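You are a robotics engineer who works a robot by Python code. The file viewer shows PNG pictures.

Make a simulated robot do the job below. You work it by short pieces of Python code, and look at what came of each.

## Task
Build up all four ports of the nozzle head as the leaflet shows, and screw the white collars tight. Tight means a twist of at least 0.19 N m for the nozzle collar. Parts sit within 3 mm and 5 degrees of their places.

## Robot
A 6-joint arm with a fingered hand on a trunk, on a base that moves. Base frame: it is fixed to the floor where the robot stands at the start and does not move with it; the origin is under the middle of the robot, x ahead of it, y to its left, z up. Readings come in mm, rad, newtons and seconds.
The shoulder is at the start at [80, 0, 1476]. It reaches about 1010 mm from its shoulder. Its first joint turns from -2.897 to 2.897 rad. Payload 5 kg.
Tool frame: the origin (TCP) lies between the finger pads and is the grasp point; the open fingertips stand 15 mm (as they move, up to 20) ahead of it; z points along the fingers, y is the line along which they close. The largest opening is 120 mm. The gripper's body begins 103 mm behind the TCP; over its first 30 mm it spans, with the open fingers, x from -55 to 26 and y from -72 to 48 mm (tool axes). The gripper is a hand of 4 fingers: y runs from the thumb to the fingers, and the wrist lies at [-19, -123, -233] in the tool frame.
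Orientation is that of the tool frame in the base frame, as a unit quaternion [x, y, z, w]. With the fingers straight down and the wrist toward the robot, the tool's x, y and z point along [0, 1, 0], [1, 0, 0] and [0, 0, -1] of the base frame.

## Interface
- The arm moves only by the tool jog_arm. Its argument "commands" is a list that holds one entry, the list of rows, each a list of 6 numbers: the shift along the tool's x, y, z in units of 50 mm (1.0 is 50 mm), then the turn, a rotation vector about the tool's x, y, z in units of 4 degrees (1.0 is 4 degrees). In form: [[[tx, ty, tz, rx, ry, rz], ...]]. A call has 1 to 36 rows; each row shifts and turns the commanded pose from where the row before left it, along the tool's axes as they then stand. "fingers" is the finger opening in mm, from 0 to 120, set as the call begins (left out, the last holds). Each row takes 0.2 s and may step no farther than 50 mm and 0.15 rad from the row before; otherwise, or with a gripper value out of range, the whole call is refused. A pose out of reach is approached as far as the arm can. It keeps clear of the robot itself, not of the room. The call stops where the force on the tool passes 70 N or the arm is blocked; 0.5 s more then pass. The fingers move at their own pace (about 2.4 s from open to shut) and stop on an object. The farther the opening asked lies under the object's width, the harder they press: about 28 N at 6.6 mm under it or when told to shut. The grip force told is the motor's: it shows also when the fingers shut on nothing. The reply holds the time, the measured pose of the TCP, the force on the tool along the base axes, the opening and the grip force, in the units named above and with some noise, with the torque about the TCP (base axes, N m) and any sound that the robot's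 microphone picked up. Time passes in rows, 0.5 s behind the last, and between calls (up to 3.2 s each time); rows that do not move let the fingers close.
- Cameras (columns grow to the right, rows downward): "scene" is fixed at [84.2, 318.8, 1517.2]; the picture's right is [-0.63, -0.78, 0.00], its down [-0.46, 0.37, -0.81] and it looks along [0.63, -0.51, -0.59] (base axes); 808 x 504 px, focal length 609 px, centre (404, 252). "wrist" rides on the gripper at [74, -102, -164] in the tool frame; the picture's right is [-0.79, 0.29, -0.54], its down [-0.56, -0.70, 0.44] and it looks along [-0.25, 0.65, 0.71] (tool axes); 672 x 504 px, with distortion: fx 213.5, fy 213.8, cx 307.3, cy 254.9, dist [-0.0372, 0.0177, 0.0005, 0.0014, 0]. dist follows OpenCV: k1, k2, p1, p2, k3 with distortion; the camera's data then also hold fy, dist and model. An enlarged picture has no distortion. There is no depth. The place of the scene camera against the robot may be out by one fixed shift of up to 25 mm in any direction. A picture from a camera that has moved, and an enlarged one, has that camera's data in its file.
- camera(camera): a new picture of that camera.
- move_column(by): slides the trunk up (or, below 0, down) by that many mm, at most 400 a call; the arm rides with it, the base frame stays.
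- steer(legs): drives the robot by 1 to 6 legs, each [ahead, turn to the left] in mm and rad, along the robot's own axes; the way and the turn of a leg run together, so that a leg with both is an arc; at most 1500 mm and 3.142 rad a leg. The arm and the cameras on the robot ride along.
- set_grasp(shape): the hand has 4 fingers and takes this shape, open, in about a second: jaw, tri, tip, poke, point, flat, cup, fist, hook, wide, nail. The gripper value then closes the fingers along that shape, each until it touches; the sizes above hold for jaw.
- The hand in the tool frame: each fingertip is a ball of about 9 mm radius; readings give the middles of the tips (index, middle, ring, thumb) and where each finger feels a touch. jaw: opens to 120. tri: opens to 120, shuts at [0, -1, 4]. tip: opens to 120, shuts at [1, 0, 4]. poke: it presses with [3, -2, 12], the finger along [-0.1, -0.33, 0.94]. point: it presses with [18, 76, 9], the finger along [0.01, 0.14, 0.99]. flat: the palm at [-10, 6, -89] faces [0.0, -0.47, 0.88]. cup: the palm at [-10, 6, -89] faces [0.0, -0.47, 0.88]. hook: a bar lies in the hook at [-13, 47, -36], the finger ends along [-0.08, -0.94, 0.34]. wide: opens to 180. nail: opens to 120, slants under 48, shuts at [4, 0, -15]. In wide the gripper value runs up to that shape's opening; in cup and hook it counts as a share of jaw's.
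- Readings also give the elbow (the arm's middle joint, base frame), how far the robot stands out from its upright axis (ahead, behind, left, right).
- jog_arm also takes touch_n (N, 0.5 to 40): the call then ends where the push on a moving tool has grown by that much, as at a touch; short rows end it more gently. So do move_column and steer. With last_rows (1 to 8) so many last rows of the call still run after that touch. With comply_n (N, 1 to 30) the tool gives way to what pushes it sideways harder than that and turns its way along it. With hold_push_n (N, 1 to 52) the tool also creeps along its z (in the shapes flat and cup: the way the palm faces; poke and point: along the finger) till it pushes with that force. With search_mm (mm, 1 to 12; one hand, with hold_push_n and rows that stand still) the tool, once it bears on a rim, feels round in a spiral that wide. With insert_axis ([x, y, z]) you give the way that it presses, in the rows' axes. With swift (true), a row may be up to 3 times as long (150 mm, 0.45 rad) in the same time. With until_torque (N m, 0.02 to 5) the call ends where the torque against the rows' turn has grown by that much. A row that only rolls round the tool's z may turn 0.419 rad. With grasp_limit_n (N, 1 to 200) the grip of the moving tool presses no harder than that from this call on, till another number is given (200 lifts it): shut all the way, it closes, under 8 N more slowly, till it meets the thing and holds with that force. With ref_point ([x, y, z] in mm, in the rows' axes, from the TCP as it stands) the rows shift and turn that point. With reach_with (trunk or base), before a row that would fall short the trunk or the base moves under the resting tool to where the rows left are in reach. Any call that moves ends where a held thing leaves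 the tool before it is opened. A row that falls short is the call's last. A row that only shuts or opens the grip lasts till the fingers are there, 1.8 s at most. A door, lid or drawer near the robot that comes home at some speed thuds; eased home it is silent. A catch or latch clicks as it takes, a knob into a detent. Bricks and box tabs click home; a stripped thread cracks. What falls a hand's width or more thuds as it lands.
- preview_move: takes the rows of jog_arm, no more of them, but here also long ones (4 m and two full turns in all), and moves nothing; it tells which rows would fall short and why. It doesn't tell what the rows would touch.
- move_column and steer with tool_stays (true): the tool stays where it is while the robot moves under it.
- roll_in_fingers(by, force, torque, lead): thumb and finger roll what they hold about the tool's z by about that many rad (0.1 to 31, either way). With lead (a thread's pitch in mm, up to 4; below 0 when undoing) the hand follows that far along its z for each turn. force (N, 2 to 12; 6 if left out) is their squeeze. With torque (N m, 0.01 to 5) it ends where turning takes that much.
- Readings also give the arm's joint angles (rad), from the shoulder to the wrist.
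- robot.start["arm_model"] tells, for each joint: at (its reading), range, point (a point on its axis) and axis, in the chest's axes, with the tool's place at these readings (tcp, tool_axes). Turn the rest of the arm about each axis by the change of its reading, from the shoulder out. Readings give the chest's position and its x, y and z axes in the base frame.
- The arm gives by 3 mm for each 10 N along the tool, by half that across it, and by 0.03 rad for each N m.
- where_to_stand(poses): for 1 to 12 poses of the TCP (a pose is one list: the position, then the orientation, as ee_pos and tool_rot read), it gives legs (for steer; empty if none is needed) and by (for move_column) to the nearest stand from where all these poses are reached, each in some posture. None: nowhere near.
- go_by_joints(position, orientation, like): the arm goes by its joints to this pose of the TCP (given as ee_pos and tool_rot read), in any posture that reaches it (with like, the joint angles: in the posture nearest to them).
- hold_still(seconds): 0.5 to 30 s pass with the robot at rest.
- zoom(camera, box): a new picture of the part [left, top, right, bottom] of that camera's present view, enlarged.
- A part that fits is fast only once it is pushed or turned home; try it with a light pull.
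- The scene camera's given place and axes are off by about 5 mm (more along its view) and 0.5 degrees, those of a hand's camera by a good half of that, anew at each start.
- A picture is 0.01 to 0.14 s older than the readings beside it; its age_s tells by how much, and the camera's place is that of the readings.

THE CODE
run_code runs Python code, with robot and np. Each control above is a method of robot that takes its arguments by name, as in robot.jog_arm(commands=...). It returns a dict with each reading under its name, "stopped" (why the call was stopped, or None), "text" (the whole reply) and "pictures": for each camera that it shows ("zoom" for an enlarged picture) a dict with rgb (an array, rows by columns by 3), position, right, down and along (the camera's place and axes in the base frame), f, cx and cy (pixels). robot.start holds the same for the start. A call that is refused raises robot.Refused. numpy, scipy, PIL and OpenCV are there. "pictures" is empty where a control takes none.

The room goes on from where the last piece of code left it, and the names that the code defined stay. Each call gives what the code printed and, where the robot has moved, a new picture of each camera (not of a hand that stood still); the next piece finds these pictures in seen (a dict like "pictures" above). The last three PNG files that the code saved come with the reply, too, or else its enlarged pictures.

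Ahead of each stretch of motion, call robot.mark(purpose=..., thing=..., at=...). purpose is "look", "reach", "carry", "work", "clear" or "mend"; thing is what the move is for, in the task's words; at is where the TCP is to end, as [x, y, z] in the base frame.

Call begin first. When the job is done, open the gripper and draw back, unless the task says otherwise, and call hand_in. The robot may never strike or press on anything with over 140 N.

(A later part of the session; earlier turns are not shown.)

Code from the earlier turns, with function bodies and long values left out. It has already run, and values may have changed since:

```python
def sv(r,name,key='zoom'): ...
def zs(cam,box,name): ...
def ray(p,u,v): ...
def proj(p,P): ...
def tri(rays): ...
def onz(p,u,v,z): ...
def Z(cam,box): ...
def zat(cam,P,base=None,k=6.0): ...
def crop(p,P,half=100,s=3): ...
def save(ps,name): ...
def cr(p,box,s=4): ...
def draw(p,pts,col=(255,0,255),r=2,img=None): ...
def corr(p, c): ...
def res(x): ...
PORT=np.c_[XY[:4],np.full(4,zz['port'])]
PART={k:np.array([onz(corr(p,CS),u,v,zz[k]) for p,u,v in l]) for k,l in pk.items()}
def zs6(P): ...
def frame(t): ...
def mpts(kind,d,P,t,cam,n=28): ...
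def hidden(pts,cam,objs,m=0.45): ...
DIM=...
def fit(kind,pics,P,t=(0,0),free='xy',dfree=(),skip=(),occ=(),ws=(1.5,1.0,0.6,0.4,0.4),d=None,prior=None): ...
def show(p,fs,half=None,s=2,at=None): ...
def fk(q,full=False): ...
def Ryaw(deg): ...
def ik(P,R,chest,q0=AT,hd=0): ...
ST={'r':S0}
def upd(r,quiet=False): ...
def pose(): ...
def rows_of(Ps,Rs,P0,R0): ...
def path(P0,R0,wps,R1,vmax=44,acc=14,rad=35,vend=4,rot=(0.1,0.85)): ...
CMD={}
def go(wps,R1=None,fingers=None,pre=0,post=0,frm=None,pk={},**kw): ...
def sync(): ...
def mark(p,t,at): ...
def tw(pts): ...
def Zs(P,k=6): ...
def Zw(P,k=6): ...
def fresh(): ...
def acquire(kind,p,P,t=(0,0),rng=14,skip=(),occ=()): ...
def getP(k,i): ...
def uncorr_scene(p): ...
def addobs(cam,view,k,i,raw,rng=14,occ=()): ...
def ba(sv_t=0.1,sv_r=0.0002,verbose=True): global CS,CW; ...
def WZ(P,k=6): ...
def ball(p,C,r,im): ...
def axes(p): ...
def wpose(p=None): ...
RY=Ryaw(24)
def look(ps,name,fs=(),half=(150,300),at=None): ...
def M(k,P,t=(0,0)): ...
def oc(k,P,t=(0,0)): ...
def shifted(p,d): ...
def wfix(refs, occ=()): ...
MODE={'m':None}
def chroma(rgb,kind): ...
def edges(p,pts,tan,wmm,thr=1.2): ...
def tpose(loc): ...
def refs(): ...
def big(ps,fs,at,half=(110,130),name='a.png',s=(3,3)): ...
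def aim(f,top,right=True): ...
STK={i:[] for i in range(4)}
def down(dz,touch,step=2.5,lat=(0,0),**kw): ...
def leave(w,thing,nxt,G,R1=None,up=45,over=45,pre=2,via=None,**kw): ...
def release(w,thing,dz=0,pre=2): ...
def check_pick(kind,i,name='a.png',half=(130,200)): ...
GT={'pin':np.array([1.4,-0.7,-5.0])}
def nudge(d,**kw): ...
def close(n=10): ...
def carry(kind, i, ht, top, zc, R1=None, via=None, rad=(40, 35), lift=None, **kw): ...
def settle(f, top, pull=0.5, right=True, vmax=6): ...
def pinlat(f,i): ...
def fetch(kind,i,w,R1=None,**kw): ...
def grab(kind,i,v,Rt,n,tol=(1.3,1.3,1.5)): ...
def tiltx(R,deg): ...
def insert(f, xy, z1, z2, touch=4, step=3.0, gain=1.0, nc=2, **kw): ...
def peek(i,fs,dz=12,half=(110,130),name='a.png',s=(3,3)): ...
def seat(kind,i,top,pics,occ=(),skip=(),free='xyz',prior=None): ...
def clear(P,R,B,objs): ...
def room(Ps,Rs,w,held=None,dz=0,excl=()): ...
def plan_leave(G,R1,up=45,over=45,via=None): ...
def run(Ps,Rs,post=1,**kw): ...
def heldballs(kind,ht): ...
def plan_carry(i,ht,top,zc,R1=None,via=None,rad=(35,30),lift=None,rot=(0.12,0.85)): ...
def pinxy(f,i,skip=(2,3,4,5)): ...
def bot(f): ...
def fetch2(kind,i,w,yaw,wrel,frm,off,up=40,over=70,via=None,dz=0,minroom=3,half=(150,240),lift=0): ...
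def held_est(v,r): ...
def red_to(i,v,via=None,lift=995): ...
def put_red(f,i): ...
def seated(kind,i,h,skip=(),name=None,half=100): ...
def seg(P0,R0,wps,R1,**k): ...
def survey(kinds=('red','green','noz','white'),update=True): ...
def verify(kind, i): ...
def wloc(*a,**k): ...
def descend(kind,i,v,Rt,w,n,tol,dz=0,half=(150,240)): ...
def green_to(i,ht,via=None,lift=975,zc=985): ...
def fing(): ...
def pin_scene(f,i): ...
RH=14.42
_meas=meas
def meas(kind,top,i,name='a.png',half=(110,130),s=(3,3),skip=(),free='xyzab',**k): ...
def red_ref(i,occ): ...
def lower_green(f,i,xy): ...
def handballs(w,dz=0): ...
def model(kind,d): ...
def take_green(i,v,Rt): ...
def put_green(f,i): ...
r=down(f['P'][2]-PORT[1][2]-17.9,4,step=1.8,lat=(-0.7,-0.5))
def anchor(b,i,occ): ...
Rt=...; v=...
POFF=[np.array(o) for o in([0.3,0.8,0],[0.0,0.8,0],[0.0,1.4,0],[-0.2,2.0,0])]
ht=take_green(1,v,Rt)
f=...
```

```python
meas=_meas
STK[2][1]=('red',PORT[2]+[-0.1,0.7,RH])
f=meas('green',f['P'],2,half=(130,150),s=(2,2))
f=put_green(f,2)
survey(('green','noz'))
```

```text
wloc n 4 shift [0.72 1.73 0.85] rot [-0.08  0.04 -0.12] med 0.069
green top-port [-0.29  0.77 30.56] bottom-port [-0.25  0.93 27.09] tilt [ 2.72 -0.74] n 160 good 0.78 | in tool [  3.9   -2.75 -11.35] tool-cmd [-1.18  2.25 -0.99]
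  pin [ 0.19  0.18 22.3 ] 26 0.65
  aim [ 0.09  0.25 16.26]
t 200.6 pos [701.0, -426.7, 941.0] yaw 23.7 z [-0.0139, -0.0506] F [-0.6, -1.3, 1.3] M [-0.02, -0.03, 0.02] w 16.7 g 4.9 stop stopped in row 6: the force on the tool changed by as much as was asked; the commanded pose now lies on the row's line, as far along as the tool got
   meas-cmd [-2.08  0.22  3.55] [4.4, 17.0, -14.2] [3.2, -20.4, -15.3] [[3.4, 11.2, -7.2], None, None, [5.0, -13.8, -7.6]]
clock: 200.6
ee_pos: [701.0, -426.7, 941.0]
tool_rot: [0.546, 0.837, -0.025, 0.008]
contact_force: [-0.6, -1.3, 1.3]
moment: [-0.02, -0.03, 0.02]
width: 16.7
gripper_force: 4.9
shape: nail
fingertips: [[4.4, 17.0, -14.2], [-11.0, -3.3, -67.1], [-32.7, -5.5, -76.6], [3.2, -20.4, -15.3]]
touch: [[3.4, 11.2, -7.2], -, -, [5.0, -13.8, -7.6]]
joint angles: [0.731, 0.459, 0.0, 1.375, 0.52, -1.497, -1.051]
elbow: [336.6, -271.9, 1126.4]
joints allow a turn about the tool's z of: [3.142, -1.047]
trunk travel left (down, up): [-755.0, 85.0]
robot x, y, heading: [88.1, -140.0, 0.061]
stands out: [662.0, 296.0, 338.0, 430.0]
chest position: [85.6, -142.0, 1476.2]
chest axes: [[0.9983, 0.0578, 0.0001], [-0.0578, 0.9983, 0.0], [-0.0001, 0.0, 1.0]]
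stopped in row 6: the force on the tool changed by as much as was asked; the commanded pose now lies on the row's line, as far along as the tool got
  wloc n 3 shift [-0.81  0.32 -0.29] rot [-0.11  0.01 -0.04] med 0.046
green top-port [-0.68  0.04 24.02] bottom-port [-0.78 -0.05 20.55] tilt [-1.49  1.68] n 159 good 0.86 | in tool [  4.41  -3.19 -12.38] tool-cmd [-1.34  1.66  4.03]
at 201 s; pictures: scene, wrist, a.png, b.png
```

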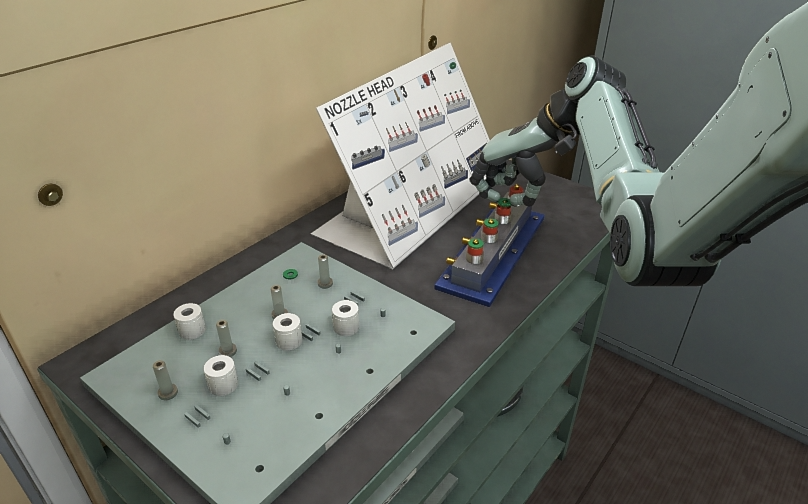

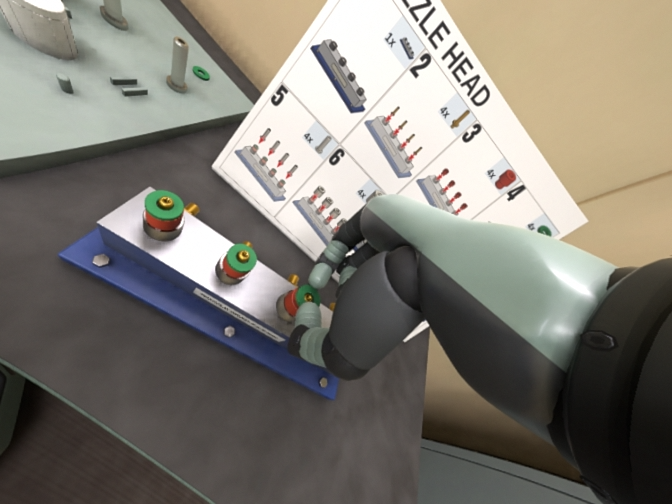

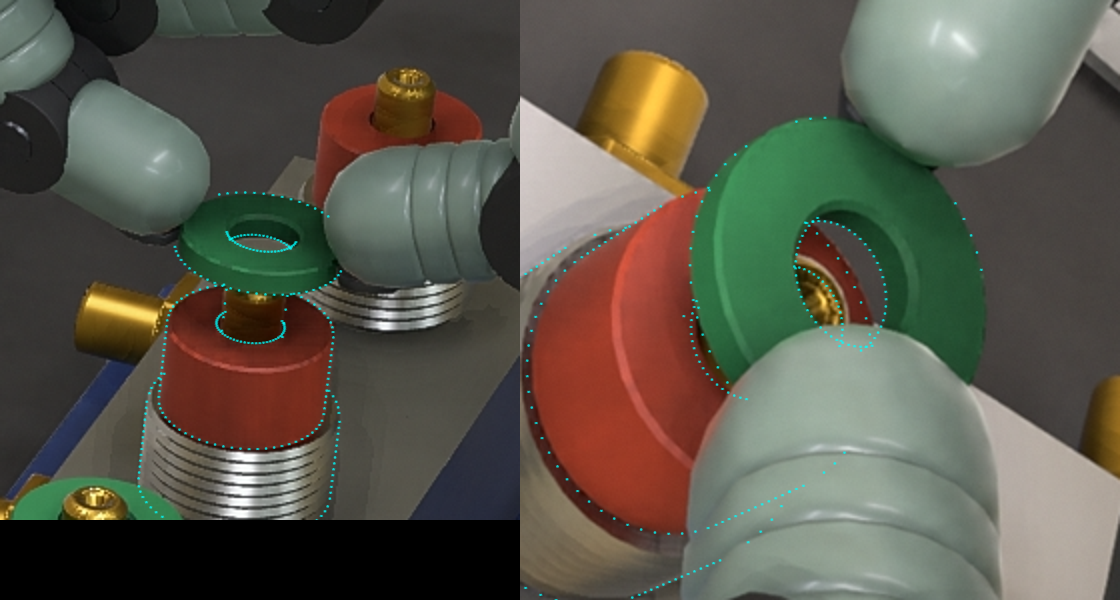

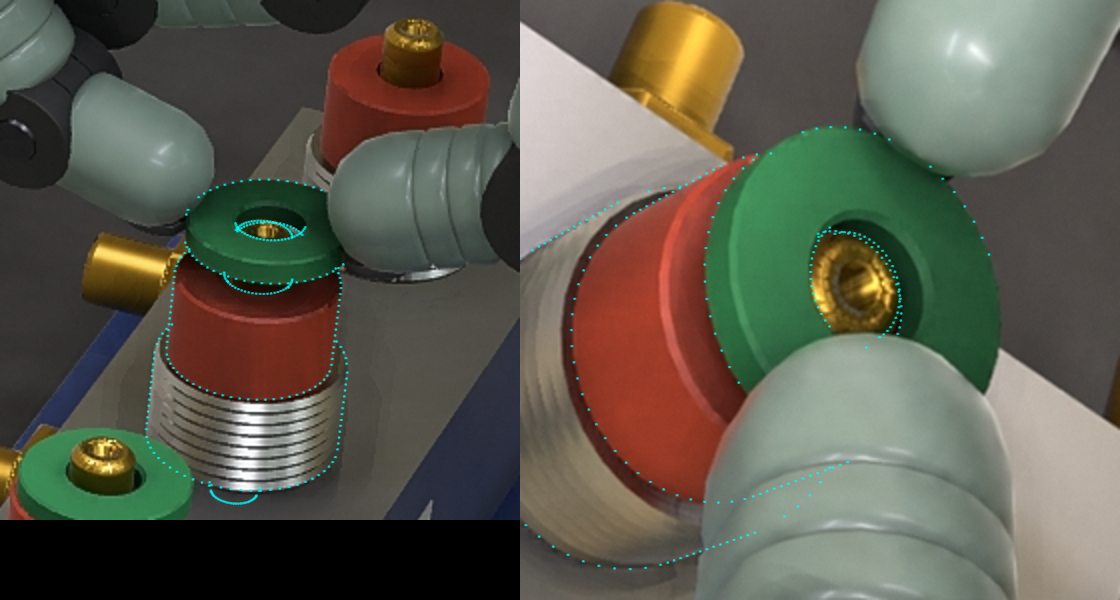

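```python
r=down(f['P'][2]-PORT[2][2]-17.9,4,step=1.6,lat=(0.8,0.2));print(r['stopped'])
f=meas('green',PORT[2]+[0,0,18.2],2,half=(130,150),s=(2,2),name='b.png')
```

```text
t 201.8 pos [701.4, -424.7, 935.8] yaw 23.7 z [-0.0145, -0.0479] F [0.3, 0.0, 1.0] M [-0.01, 0.03, 0.04] w 16.4 g 4.4 stop None
   went [-1.68  2.22 -6.68] [5.3, 17.0, -14.9] [3.2, -20.4, -15.3] [[3.6, 9.7, -6.7], None, None, [4.7, -13.7, -7.3]]
None
  wloc n 3 shift [-1.14  0.91  0.91] rot [-0.    0.01  0.07] med 0.033
green top-port [-0.11 -0.22 18.26] bottom-port [-0.18 -0.26 14.79] tilt [-0.74  1.06] n 127 good 0.85 | in tool [  4.1   -3.51 -12.45] tool-cmd [-1.41  1.62 -0.73]
at 202 s; pictures: scene, wrist, b.png
```

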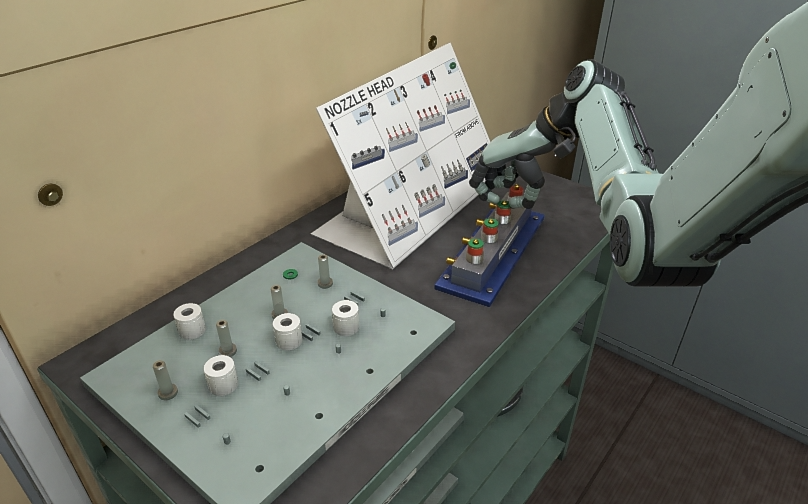

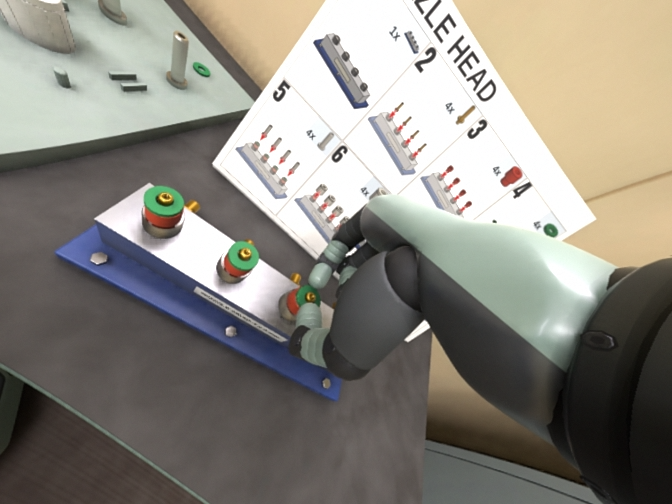

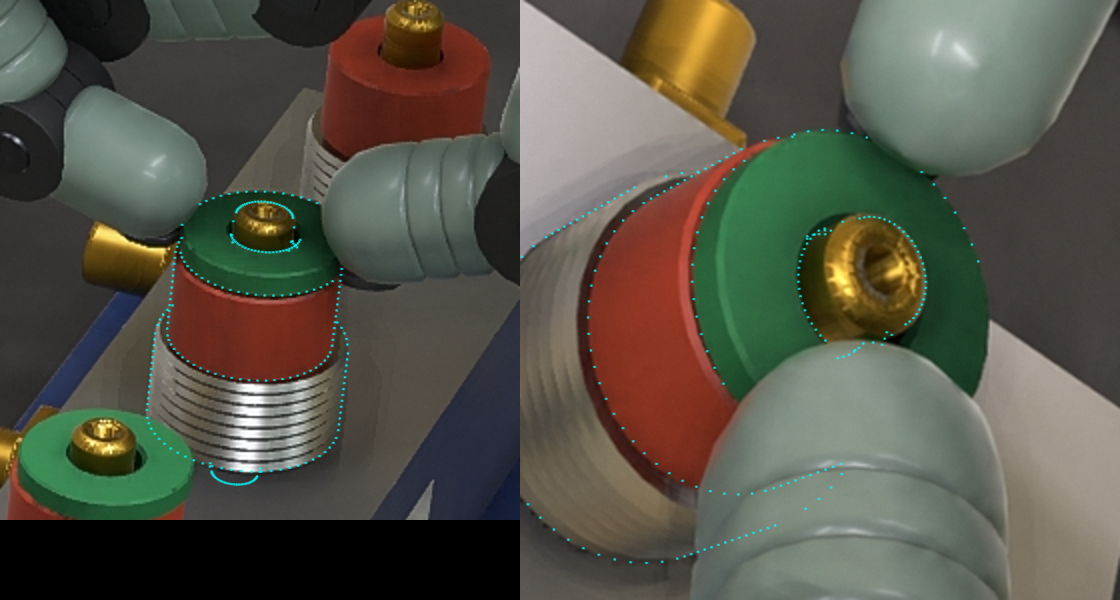

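```python
STK[2].append(('green',PORT[2]+[-0.1,-0.2,17.9]))
v,Pt,Rt=fetch2('green',0,35,-20,35,2,np.array([-1.5,0.6,-1]),up=50,over=75,via=[[690,-230,990],[770,-70,988]],dz=-1,lift=22)
```

```text
room: leaflet (54, array([824., -62., 961.])) parts (29, 'noz', array([835., -60., 895.])) held (999,)
t 203.0 pos [701.3, -424.8, 935.7] yaw 23.7 z [-0.0145, -0.0479] F [0.1, -0.5, -0.1] M [0.02, 0.02, 0.0] w 35.3 g 0.0 stop None
t 206.8 pos [832.2, -60.1, 893.4] yaw -19.8 z [0.0, 0.0] F [-0.4, -0.4, -0.2] M [0.02, 0.01, 0.02] w 35.2 g 0.1 stop None
   rows 18 meas-cmd [-2.82  0.33 -1.9 ]
  wloc n 2 shift [-1.13 -1.32  0.35] rot [ 0.11 -0.05 -0.05] med 0.058
green 0 top in tool [ 5.88 -2.08  7.55] tool-cmd [-2.23 -0.81 -1.95] tips [4.0, 27.1, -14.7] [1.6, -27.9, -17.3]
at 207 s; pictures: scene, wrist, a.png
```

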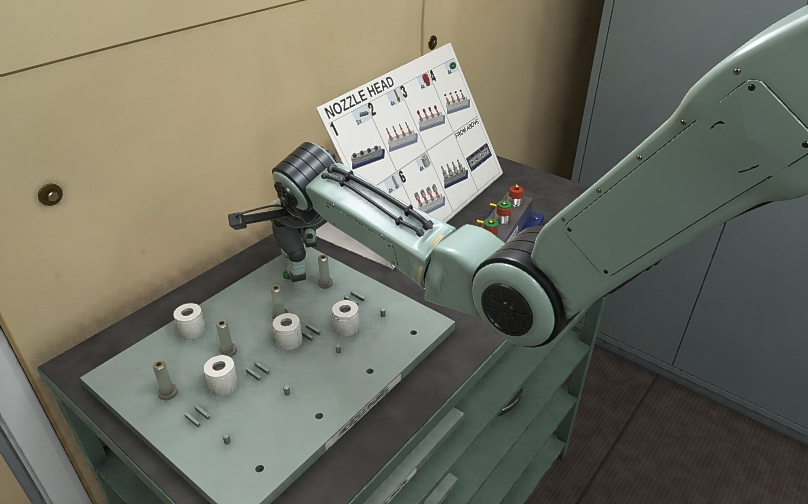

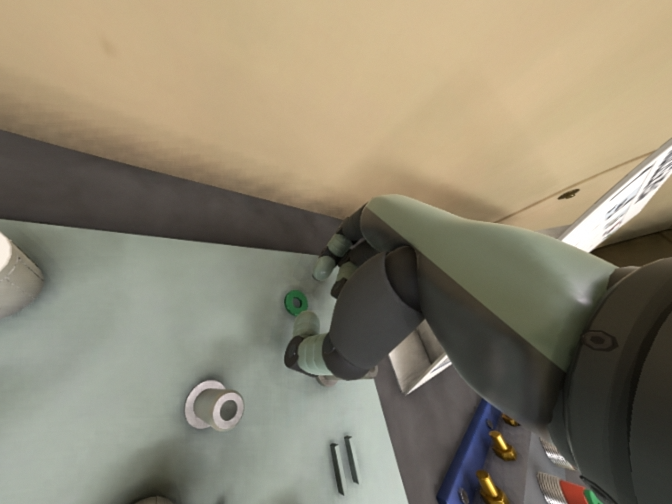

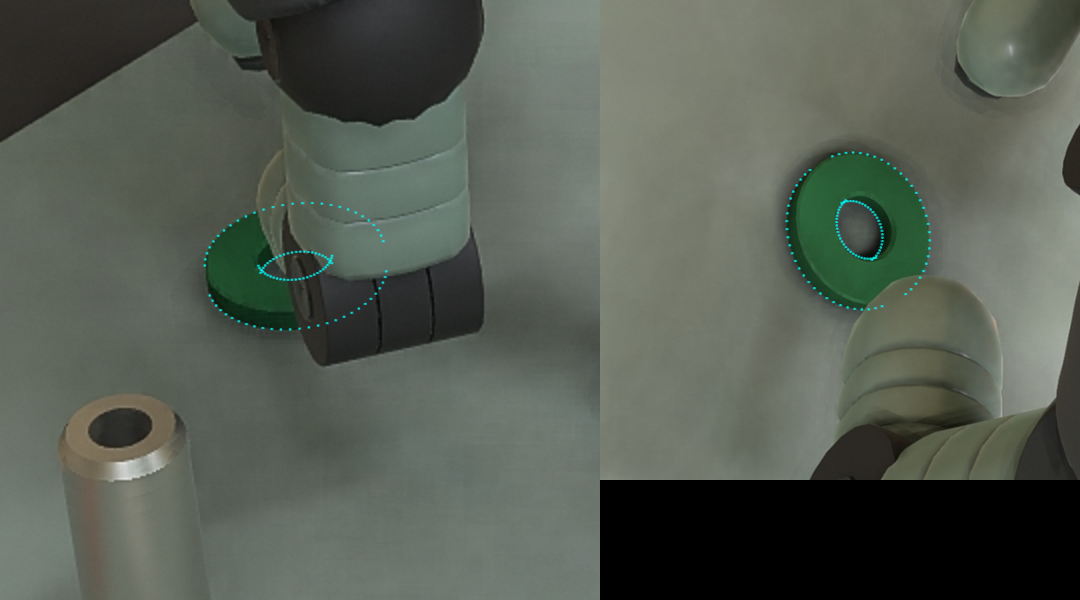

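```python
POFF[3]=np.array([-0.8,2.0,-0.8])
ht=take_green(0,v,Rt)
if ht is not None:f=green_to(3,ht,via=[[760,-75,985],[690,-225,988]],lift=980)
```

```text
verify [-0.01  0.    0.  ] 98 0.95
t 207.8 pos [833.7, -58.7, 873.1] yaw -19.8 z [0.0016, 0.0012] F [-0.7, -0.4, 0.6] M [0.0, 0.01, -0.04] w 35.3 g 0.0 stop None
   rows 4 meas-cmd [-2.08  0.32 -2.65]
t 208.9 pos [834.3, -58.7, 872.5] yaw -19.8 z [0.0049, 0.0035] F [1.4, -0.7, 2.3] M [0.02, -0.09, 0.03] w 35.7 g 0.0 stop None
    [0.42, -0.4, 2.69] [[9.1, 22.1, -5.9], None, None, None]
  wloc n 2 shift [-1.41 -0.79  1.78] rot [ 0.05 -0.01  0.12] med 0.081
green 0 top in tool [  4.01  -2.49 -13.24] tool-cmd [-1.89 -0.56 -3.2 ] tips [3.4, 25.7, -15.0] [1.6, -27.9, -17.3]
t 210.8 pos [833.9, -58.4, 872.7] yaw -19.8 z [0.0016, 0.0012] F [-0.5, 0.0, 3.6] M [0.01, 0.03, 0.02] w 17.0 g 5.4 stop None
    [[5.1, 15.6, -14.3], [-10.8, -3.6, -63.7], [-32.5, -7.9, -72.4], [3.2, -20.6, -15.6]] [[4.2, 9.5, -6.4], None, None, [4.4, -13.9, -8.3]]
  room: leaflet (54, array([830., -60., 971.])) parts (30, 'noz', array([836., -59., 913.])) held (44, 'pin', array([ 720., -419.,  986.]))
t 216.2 pos [729.2, -487.9, 948.4] yaw 24.1 z [-0.0011, -0.0017] F [-0.5, -0.4, -0.5] M [0.0, 0.0, -0.02] w 15.8 g 4.8 stop None
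   rows 25 meas-cmd [-1.97  0.26 -2.34]
[[3.3, 15.5, -13.9], [-10.7, -3.0, -67.2], [-34.7, -5.3, -76.1], [3.2, -20.6, -15.6]] [[1.5, 10.5, -6.9], None, None, [6.2, -15.2, -7.2]]
  wloc n 3 shift [ 0.55 -0.57  1.31] rot [ 0.05 -0.22  0.12] med 0.052
green top-port [-0.67 -0.67 30.93] bottom-port [-0.6  -0.6  27.45] tilt [ 1.21 -1.13] n 147 good 0.90 | in tool [  4.17  -3.81 -12.2 ] tool-cmd [-1.35  1.22 -2.29]
at 216 s; pictures: scene, wrist, c.png, a.png
```

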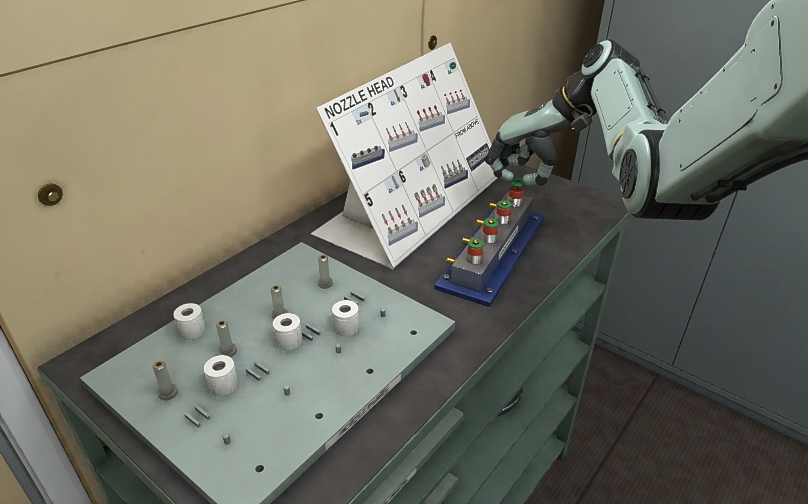

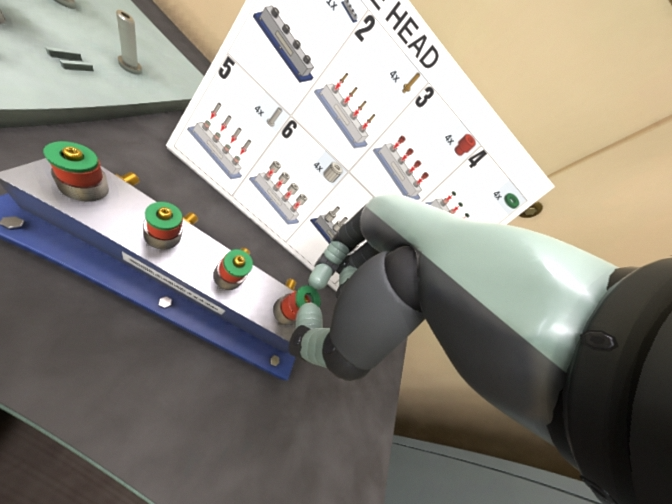

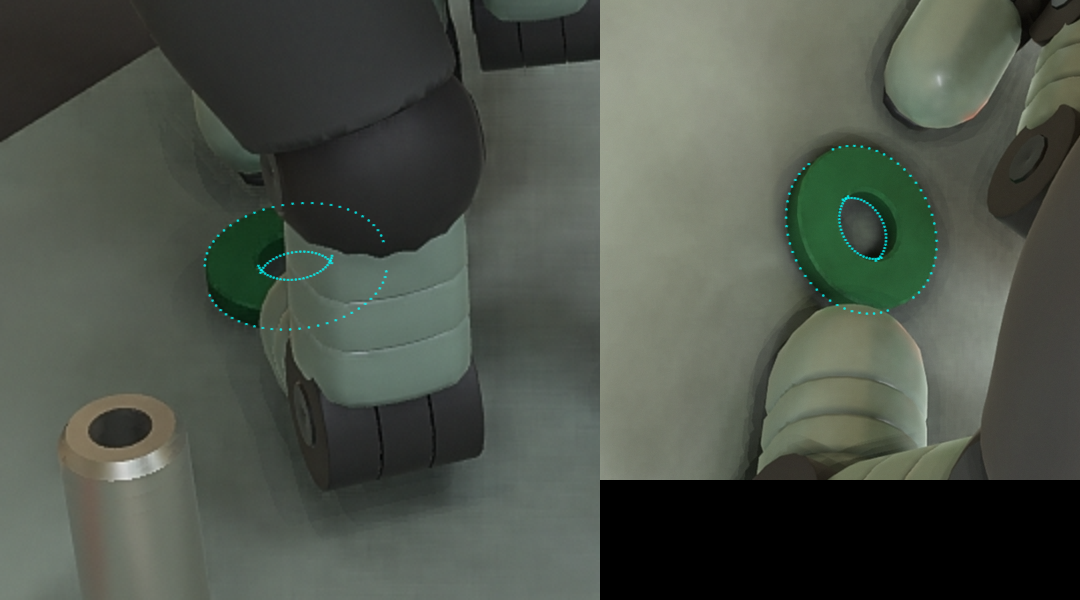

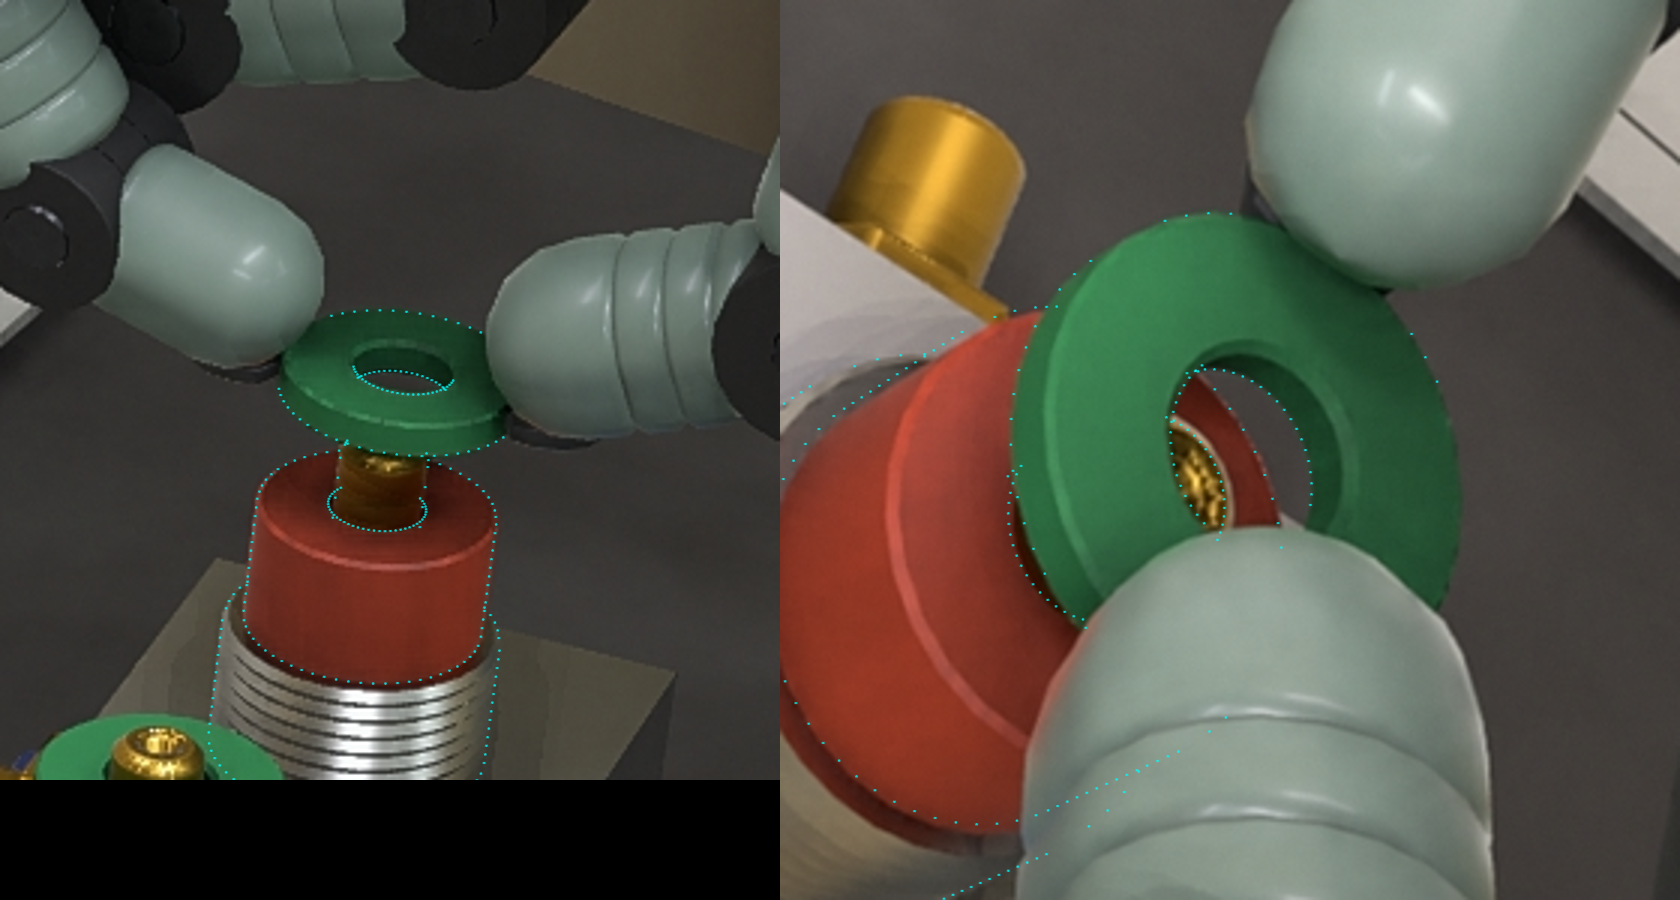

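```python
def lower_green(f,i,xy):
    z=PORT[i][2];oz=(f['Pt']-CMD['P'])[2]
    r=insert(f,xy,z+22.3+3.5+1.0,z+14.4+3.5+0.2,step=1.8,nc=2,touch=5,gain=0.0)
    top=np.r_[xy[:2],z+18+max(0,pose()[0][2]-CMD['P'][2]-oz-1)];f=meas('green',top,i,half=(130,150),s=(2,2),name='b.png')
    if r['stopped']:CMD['P'][2]=f['Pt'][2]-oz
    return f
f=put_green(f,3)
survey(('noz','white'))
save([seated('green',i,17.9,half=80,skip=(2,3))[1] for i in range(3)],'c.png')
```

```text
pin [-0.08  0.05 22.3 ] 29 0.66
  aim [-0.05  0.03 16.26]
t 217.9 pos [729.0, -488.2, 934.3] yaw 24.1 z [-0.0011, -0.0017] F [0.5, 0.6, 1.5] M [0.0, 0.01, 0.02] w 16.1 g 5.1 stop None
   meas-cmd [-2.73 -0.67 -3.62] [3.3, 15.5, -13.9] [3.2, -20.6, -15.6] [[1.7, 10.4, -7.0], None, None, [5.9, -15.1, -6.7]]
  wloc n 3 shift [0.93 3.66 3.16] rot [-0.56  0.01 -0.45] med 0.070
green top-port [ 0.44 -0.56 17.91] bottom-port [ 0.84 -0.46 14.46] tilt [ 1.67 -6.69] n 103 good 0.68 | in tool [  3.41  -2.86 -10.13] tool-cmd [-2.02  0.85 -0.4 ]
port 0 green [-0.05 -0.18 17.38] [ 0.06 -0.49] 56 0.96
port 1 green [ 0.01 -1.11 17.4 ] [-0.37 -0.26] 56 0.95
port 2 green [-0.05 -0.05 17.93] [-1.55 -0.08] 56 0.89
at 218 s; pictures: scene, wrist, b.png, c.png
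```

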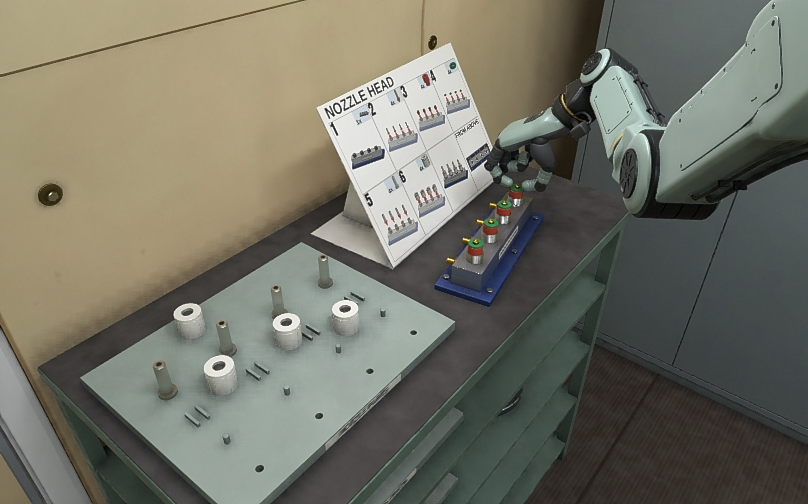

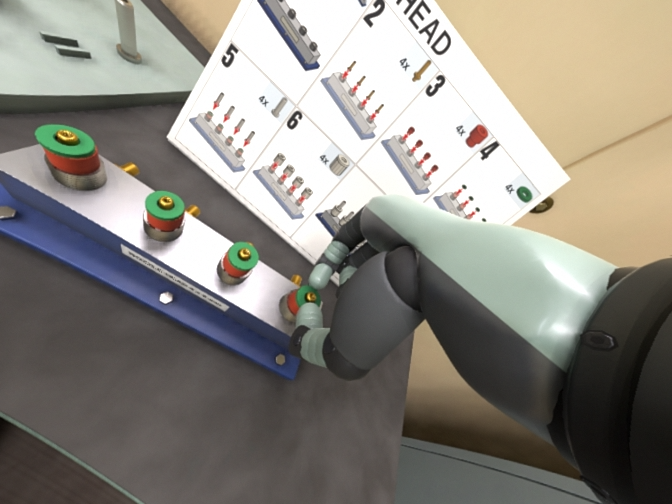

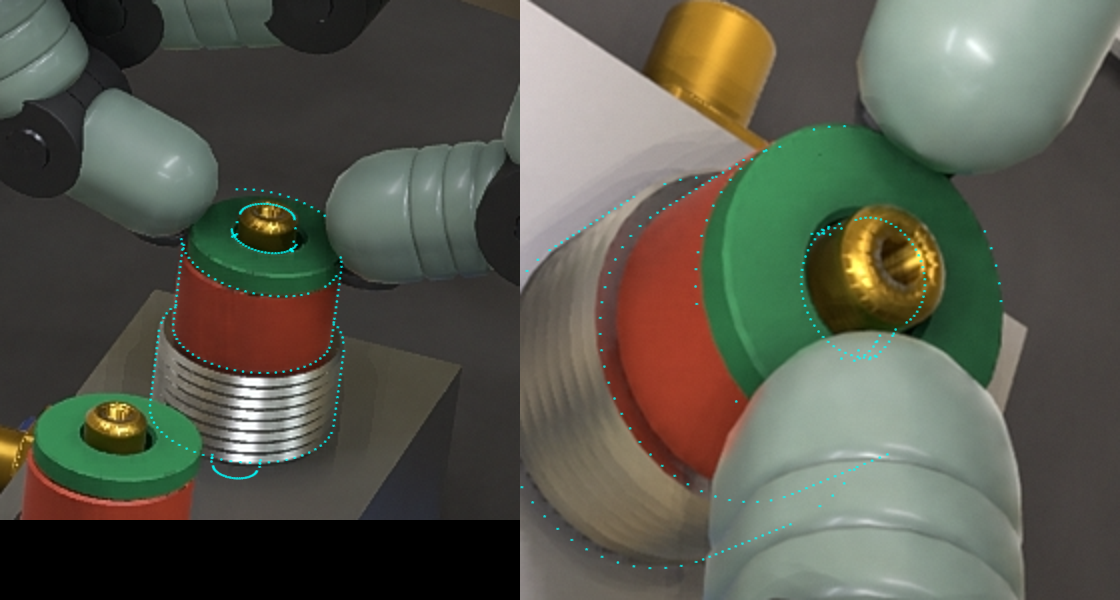

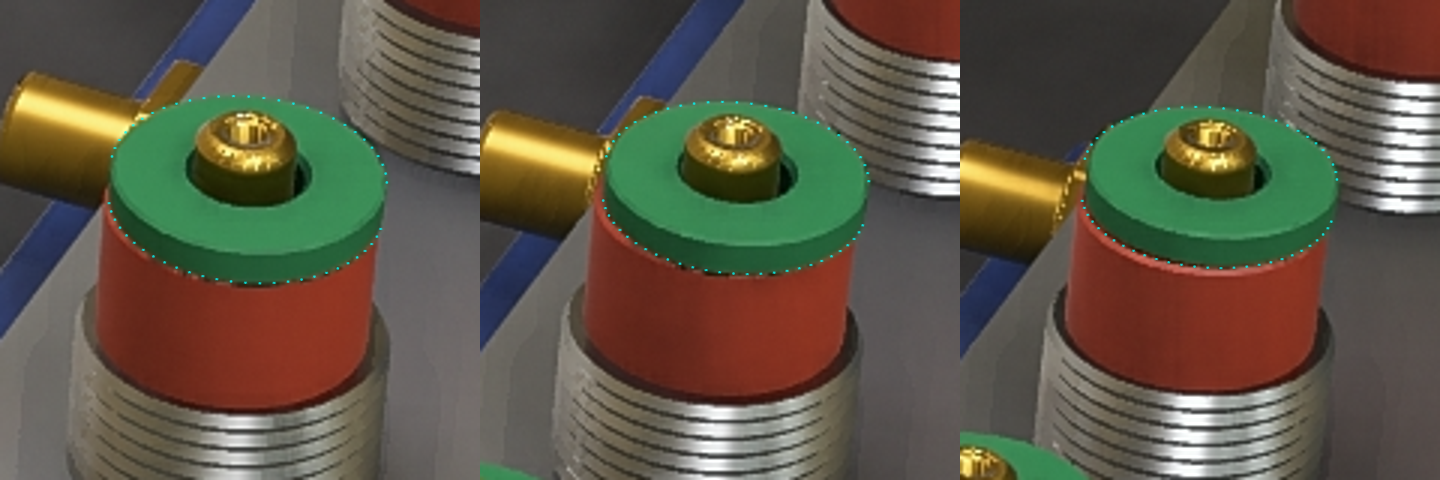

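```python
STK[3].append(('green',PORT[3]+[0,-0.4,17.9]))
GT['noz']=np.array([2.0,-1.8,-9.0]);off=np.array([-1.5,0.8,-1.2])
G=PART['noz'][0]-RY@GT['noz']-off+[0,0,75]
Ps,Rs=seg(CMD['P'].copy(),CMD['R'],[CMD['P']+[0,0,55],[690,-250,1005],G],RY,acc=11,vmax=46,rad=[30,120],vend=5)
if room(Ps,Rs,40,dz=-1,excl=[('port',3)])>5 and room([G,G],[RY,RY],120)>5:
    release(35,'green washer');mark('reach','grey nozzle',G);run(Ps,Rs,post=0)
    r=upd(robot.set_grasp(shape='tip'))
    G=G+[0,0,-45];mark('reach','grey nozzle',G)
    r=run(*seg(CMD['P'].copy(),CMD['R'],[G],RY,acc=3,vmax=7,vend=3),post=1,fingers=32)
    v,Pt,Rt=check_pick('noz',0,half=(200,250))
```

```text
room: leaflet (49, array([ 748., -146., 1005.])) parts (53, 'green', array([ 732., -488.,  938.])) held (999,)
  room: leaflet (62, array([ 780.,  -90., 1005.])) parts (76, 'noz', array([ 780.,  -90., 1005.])) held (999,)
t 219.6 pos [729.2, -487.8, 934.2] yaw 24.1 z [-0.0011, -0.0017] F [0.1, 0.5, -0.4] M [-0.02, -0.03, -0.01] w 34.9 g 0.0 stop None
t 223.1 pos [778.3, -91.3, 1000.0] yaw 24.1 z [-0.0022, -0.0034] F [0.0, 0.0, -0.3] M [-0.01, -0.04, -0.05] w 34.9 g 0.0 stop None
   rows 15 meas-cmd [-1.5  -1.49 -5.22]
t 224.0 pos [778.3, -91.3, 1000.0] yaw 24.1 z [-0.0011, -0.0017] F [0.1, -1.0, 0.6] M [0.01, 0.03, -0.02] w 107.6 g 0.1 stop None
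t 226.5 pos [775.9, -89.1, 957.9] yaw 24.1 z [-0.0011, -0.0017] F [-0.2, 0.1, -0.1] M [-0.02, -0.03, -0.01] w 32.4 g 0.0 stop None
   rows 10 meas-cmd [-3.9   0.71 -2.32]
  wloc n 7 shift [-0.45 -0.01  1.38] rot [-0.04 -0.06  0.  ] med 0.069
noz 0 top in tool [ 1.05 -1.48 19.85] tool-cmd [-2.14  1.6  -2.35] tips [0.0, 23.5, 4.4] [-0.2, -24.3, 3.1]
at 226 s; pictures: scene, wrist, a.png
```

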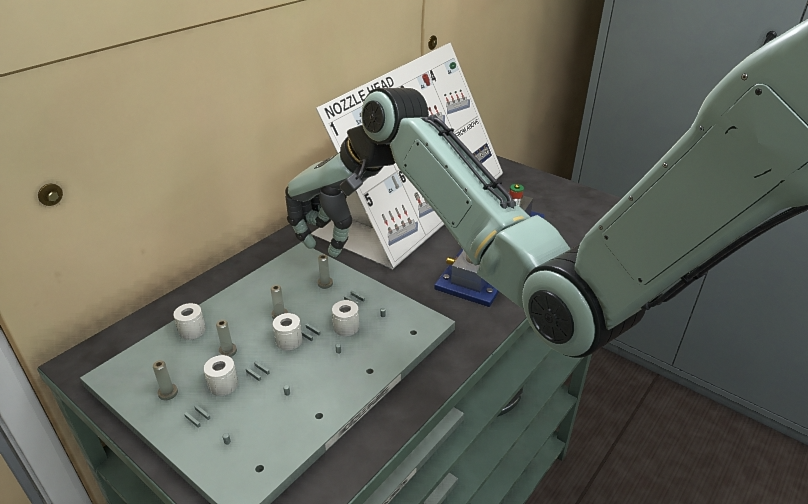

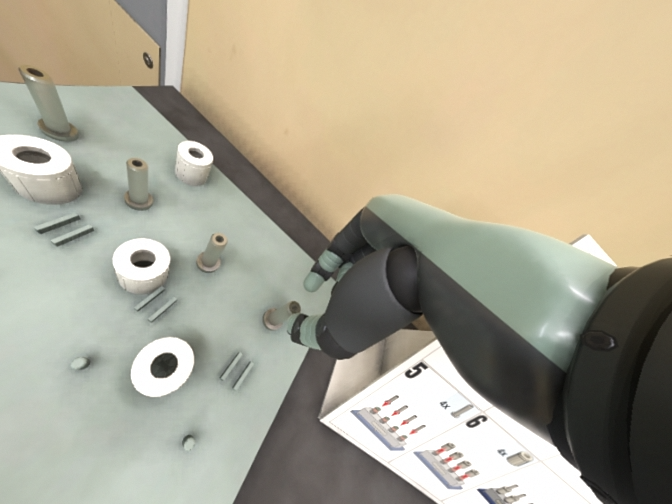

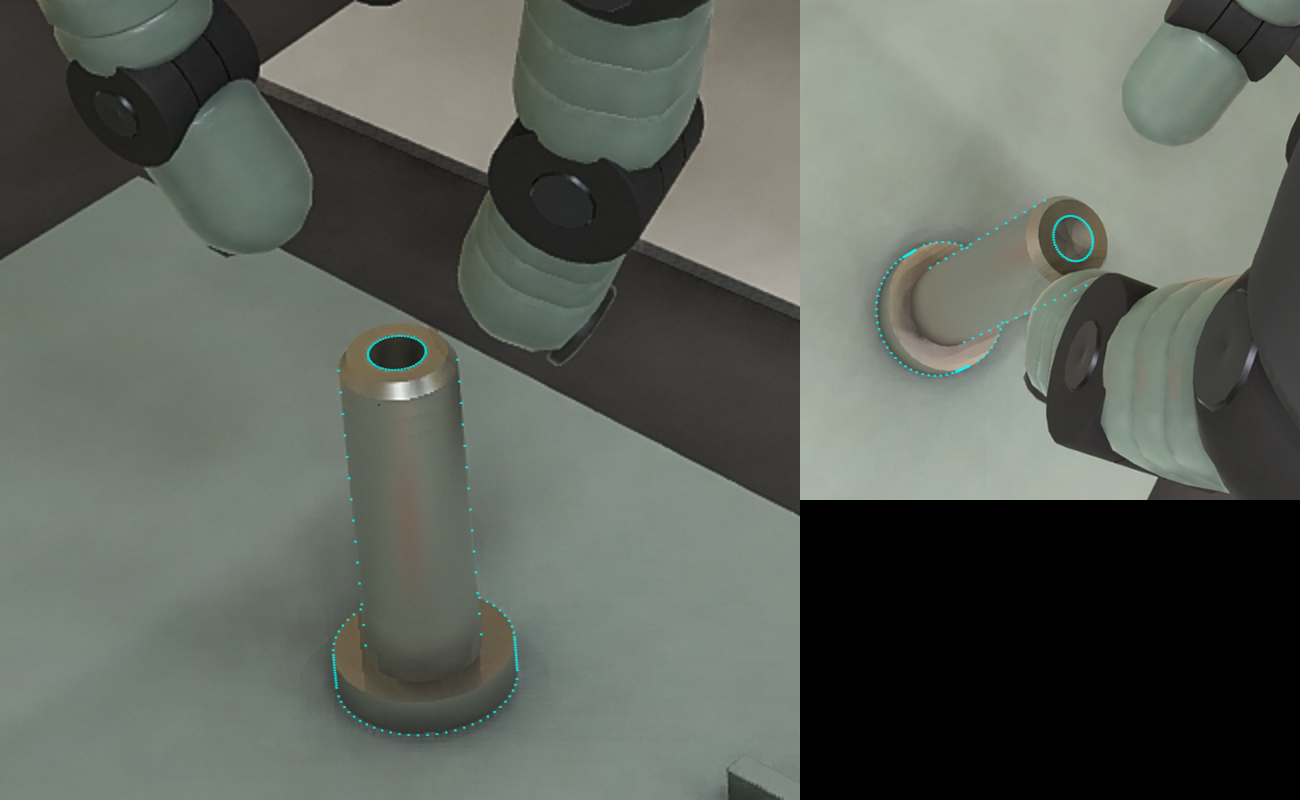

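```python
GT['noz']=np.array([2.0,-2.0,-14.0]);NL=DIM['noz'][2]+DIM['noz'][4]
def noz_to(i,v,via=None,lift=1005,zc=1012):
    ht=held_est(v,ST['r']);top=PORT[i]+[0,0,22.4+NL+7]
    Ps,Rs=plan_carry(i,ht,top,zc,via=via,lift=lift,R1=tiltx(RY,-1),rot=(0.2,0.85),rad=(35,12))
    if room(Ps,Rs,20,held=heldballs('noz',ht),excl=[('port',i)])>3:
        mark('carry','grey nozzle',Ps[-1]);r=run(Ps,Rs);print(r['fingertips'],r.get('touch'))
        return meas('noz',top,i,rng=6,half=(160,220),s=(2,2))
POFF=[np.array(o) for o in([-0.5,1.0,-1],[-0.8,1.0,-1],[-1.0,1.4,-1],[-1.3,1.5,-1.5])]
v=descend('noz',0,v,Rt,32,10,tol=(1.3,1.3,2.5),half=(200,250))
if v is not None:f=noz_to(3,v,via=[[690,-235,1015]],zc=1018)
```

```text
verify [ 0.07 -0.04  0.  ] 149 0.85
  room: leaflet (55, array([781., -91., 928.])) parts (63, 'white', array([781., -91., 926.])) held (999,)
t 227.8 pos [778.7, -89.5, 923.7] yaw 24.1 z [-0.0022, -0.0034] F [-0.9, 0.3, 0.2] M [-0.02, 0.01, 0.0] w 33.9 g 0.1 stop None
   rows 4 meas-cmd [-1.89  1.07 -2.67]
  wloc n 6 shift [-0.84  0.11  0.29] rot [-0.08 -0.05  0.04] med 0.068
noz 0 top in tool [  2.06  -1.9  -14.91] tool-cmd [-2.21  1.5  -3.26] tips [0.5, 24.8, 4.6] [0.3, -26.0, 3.1]
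t 229.7 pos [779.1, -89.6, 923.8] yaw 24.1 z [-0.0011, -0.0017] F [-0.2, 0.4, 0.2] M [-0.02, 0.01, 0.0] w 12.2 g 9.7 stop None
    [3.3, 14.5, 5.0] [-0.2, -15.5, 3.0] [[1.5, 7.8, 4.9], None, None, [0.8, -6.8, 2.6]] [-0.03, 0.15, -0.08]
  room: leaflet (51, array([ 748., -143., 1009.])) parts (52, 'pin', array([ 718., -415., 1017.])) held (26, 'pin', array([ 718., -415., 1017.]))
t 233.8 pos [725.3, -487.0, 996.4] yaw 24.2 z [0.0166, 0.0036] F [-0.5, 0.3, -1.2] M [-0.01, 0.01, 0.01] w 11.4 g 10.2 stop None
   rows 19 meas-cmd [-3.18 -0.52 -4.57]
[[2.3, 14.3, 5.1], [-11.4, -2.5, -69.2], [-32.8, -5.2, -77.9], [-0.2, -15.5, 3.0]] [[1.7, 7.1, 4.3], None, None, [1.4, -8.4, 3.0]]
  wloc n 4 shift [0.42 0.47 0.53] rot [0.02 0.04 0.02] med 0.044
noz top-port [-1.55  0.16 82.1 ] bottom-port [-0.59 -0.48 26.4 ] tilt [-0.66 -0.99] n 270 good 0.89 | in tool [  2.6   -1.69 -14.69] tool-cmd [-1.83  1.02 -3.79]
at 234 s; pictures: scene, wrist, a.png
```

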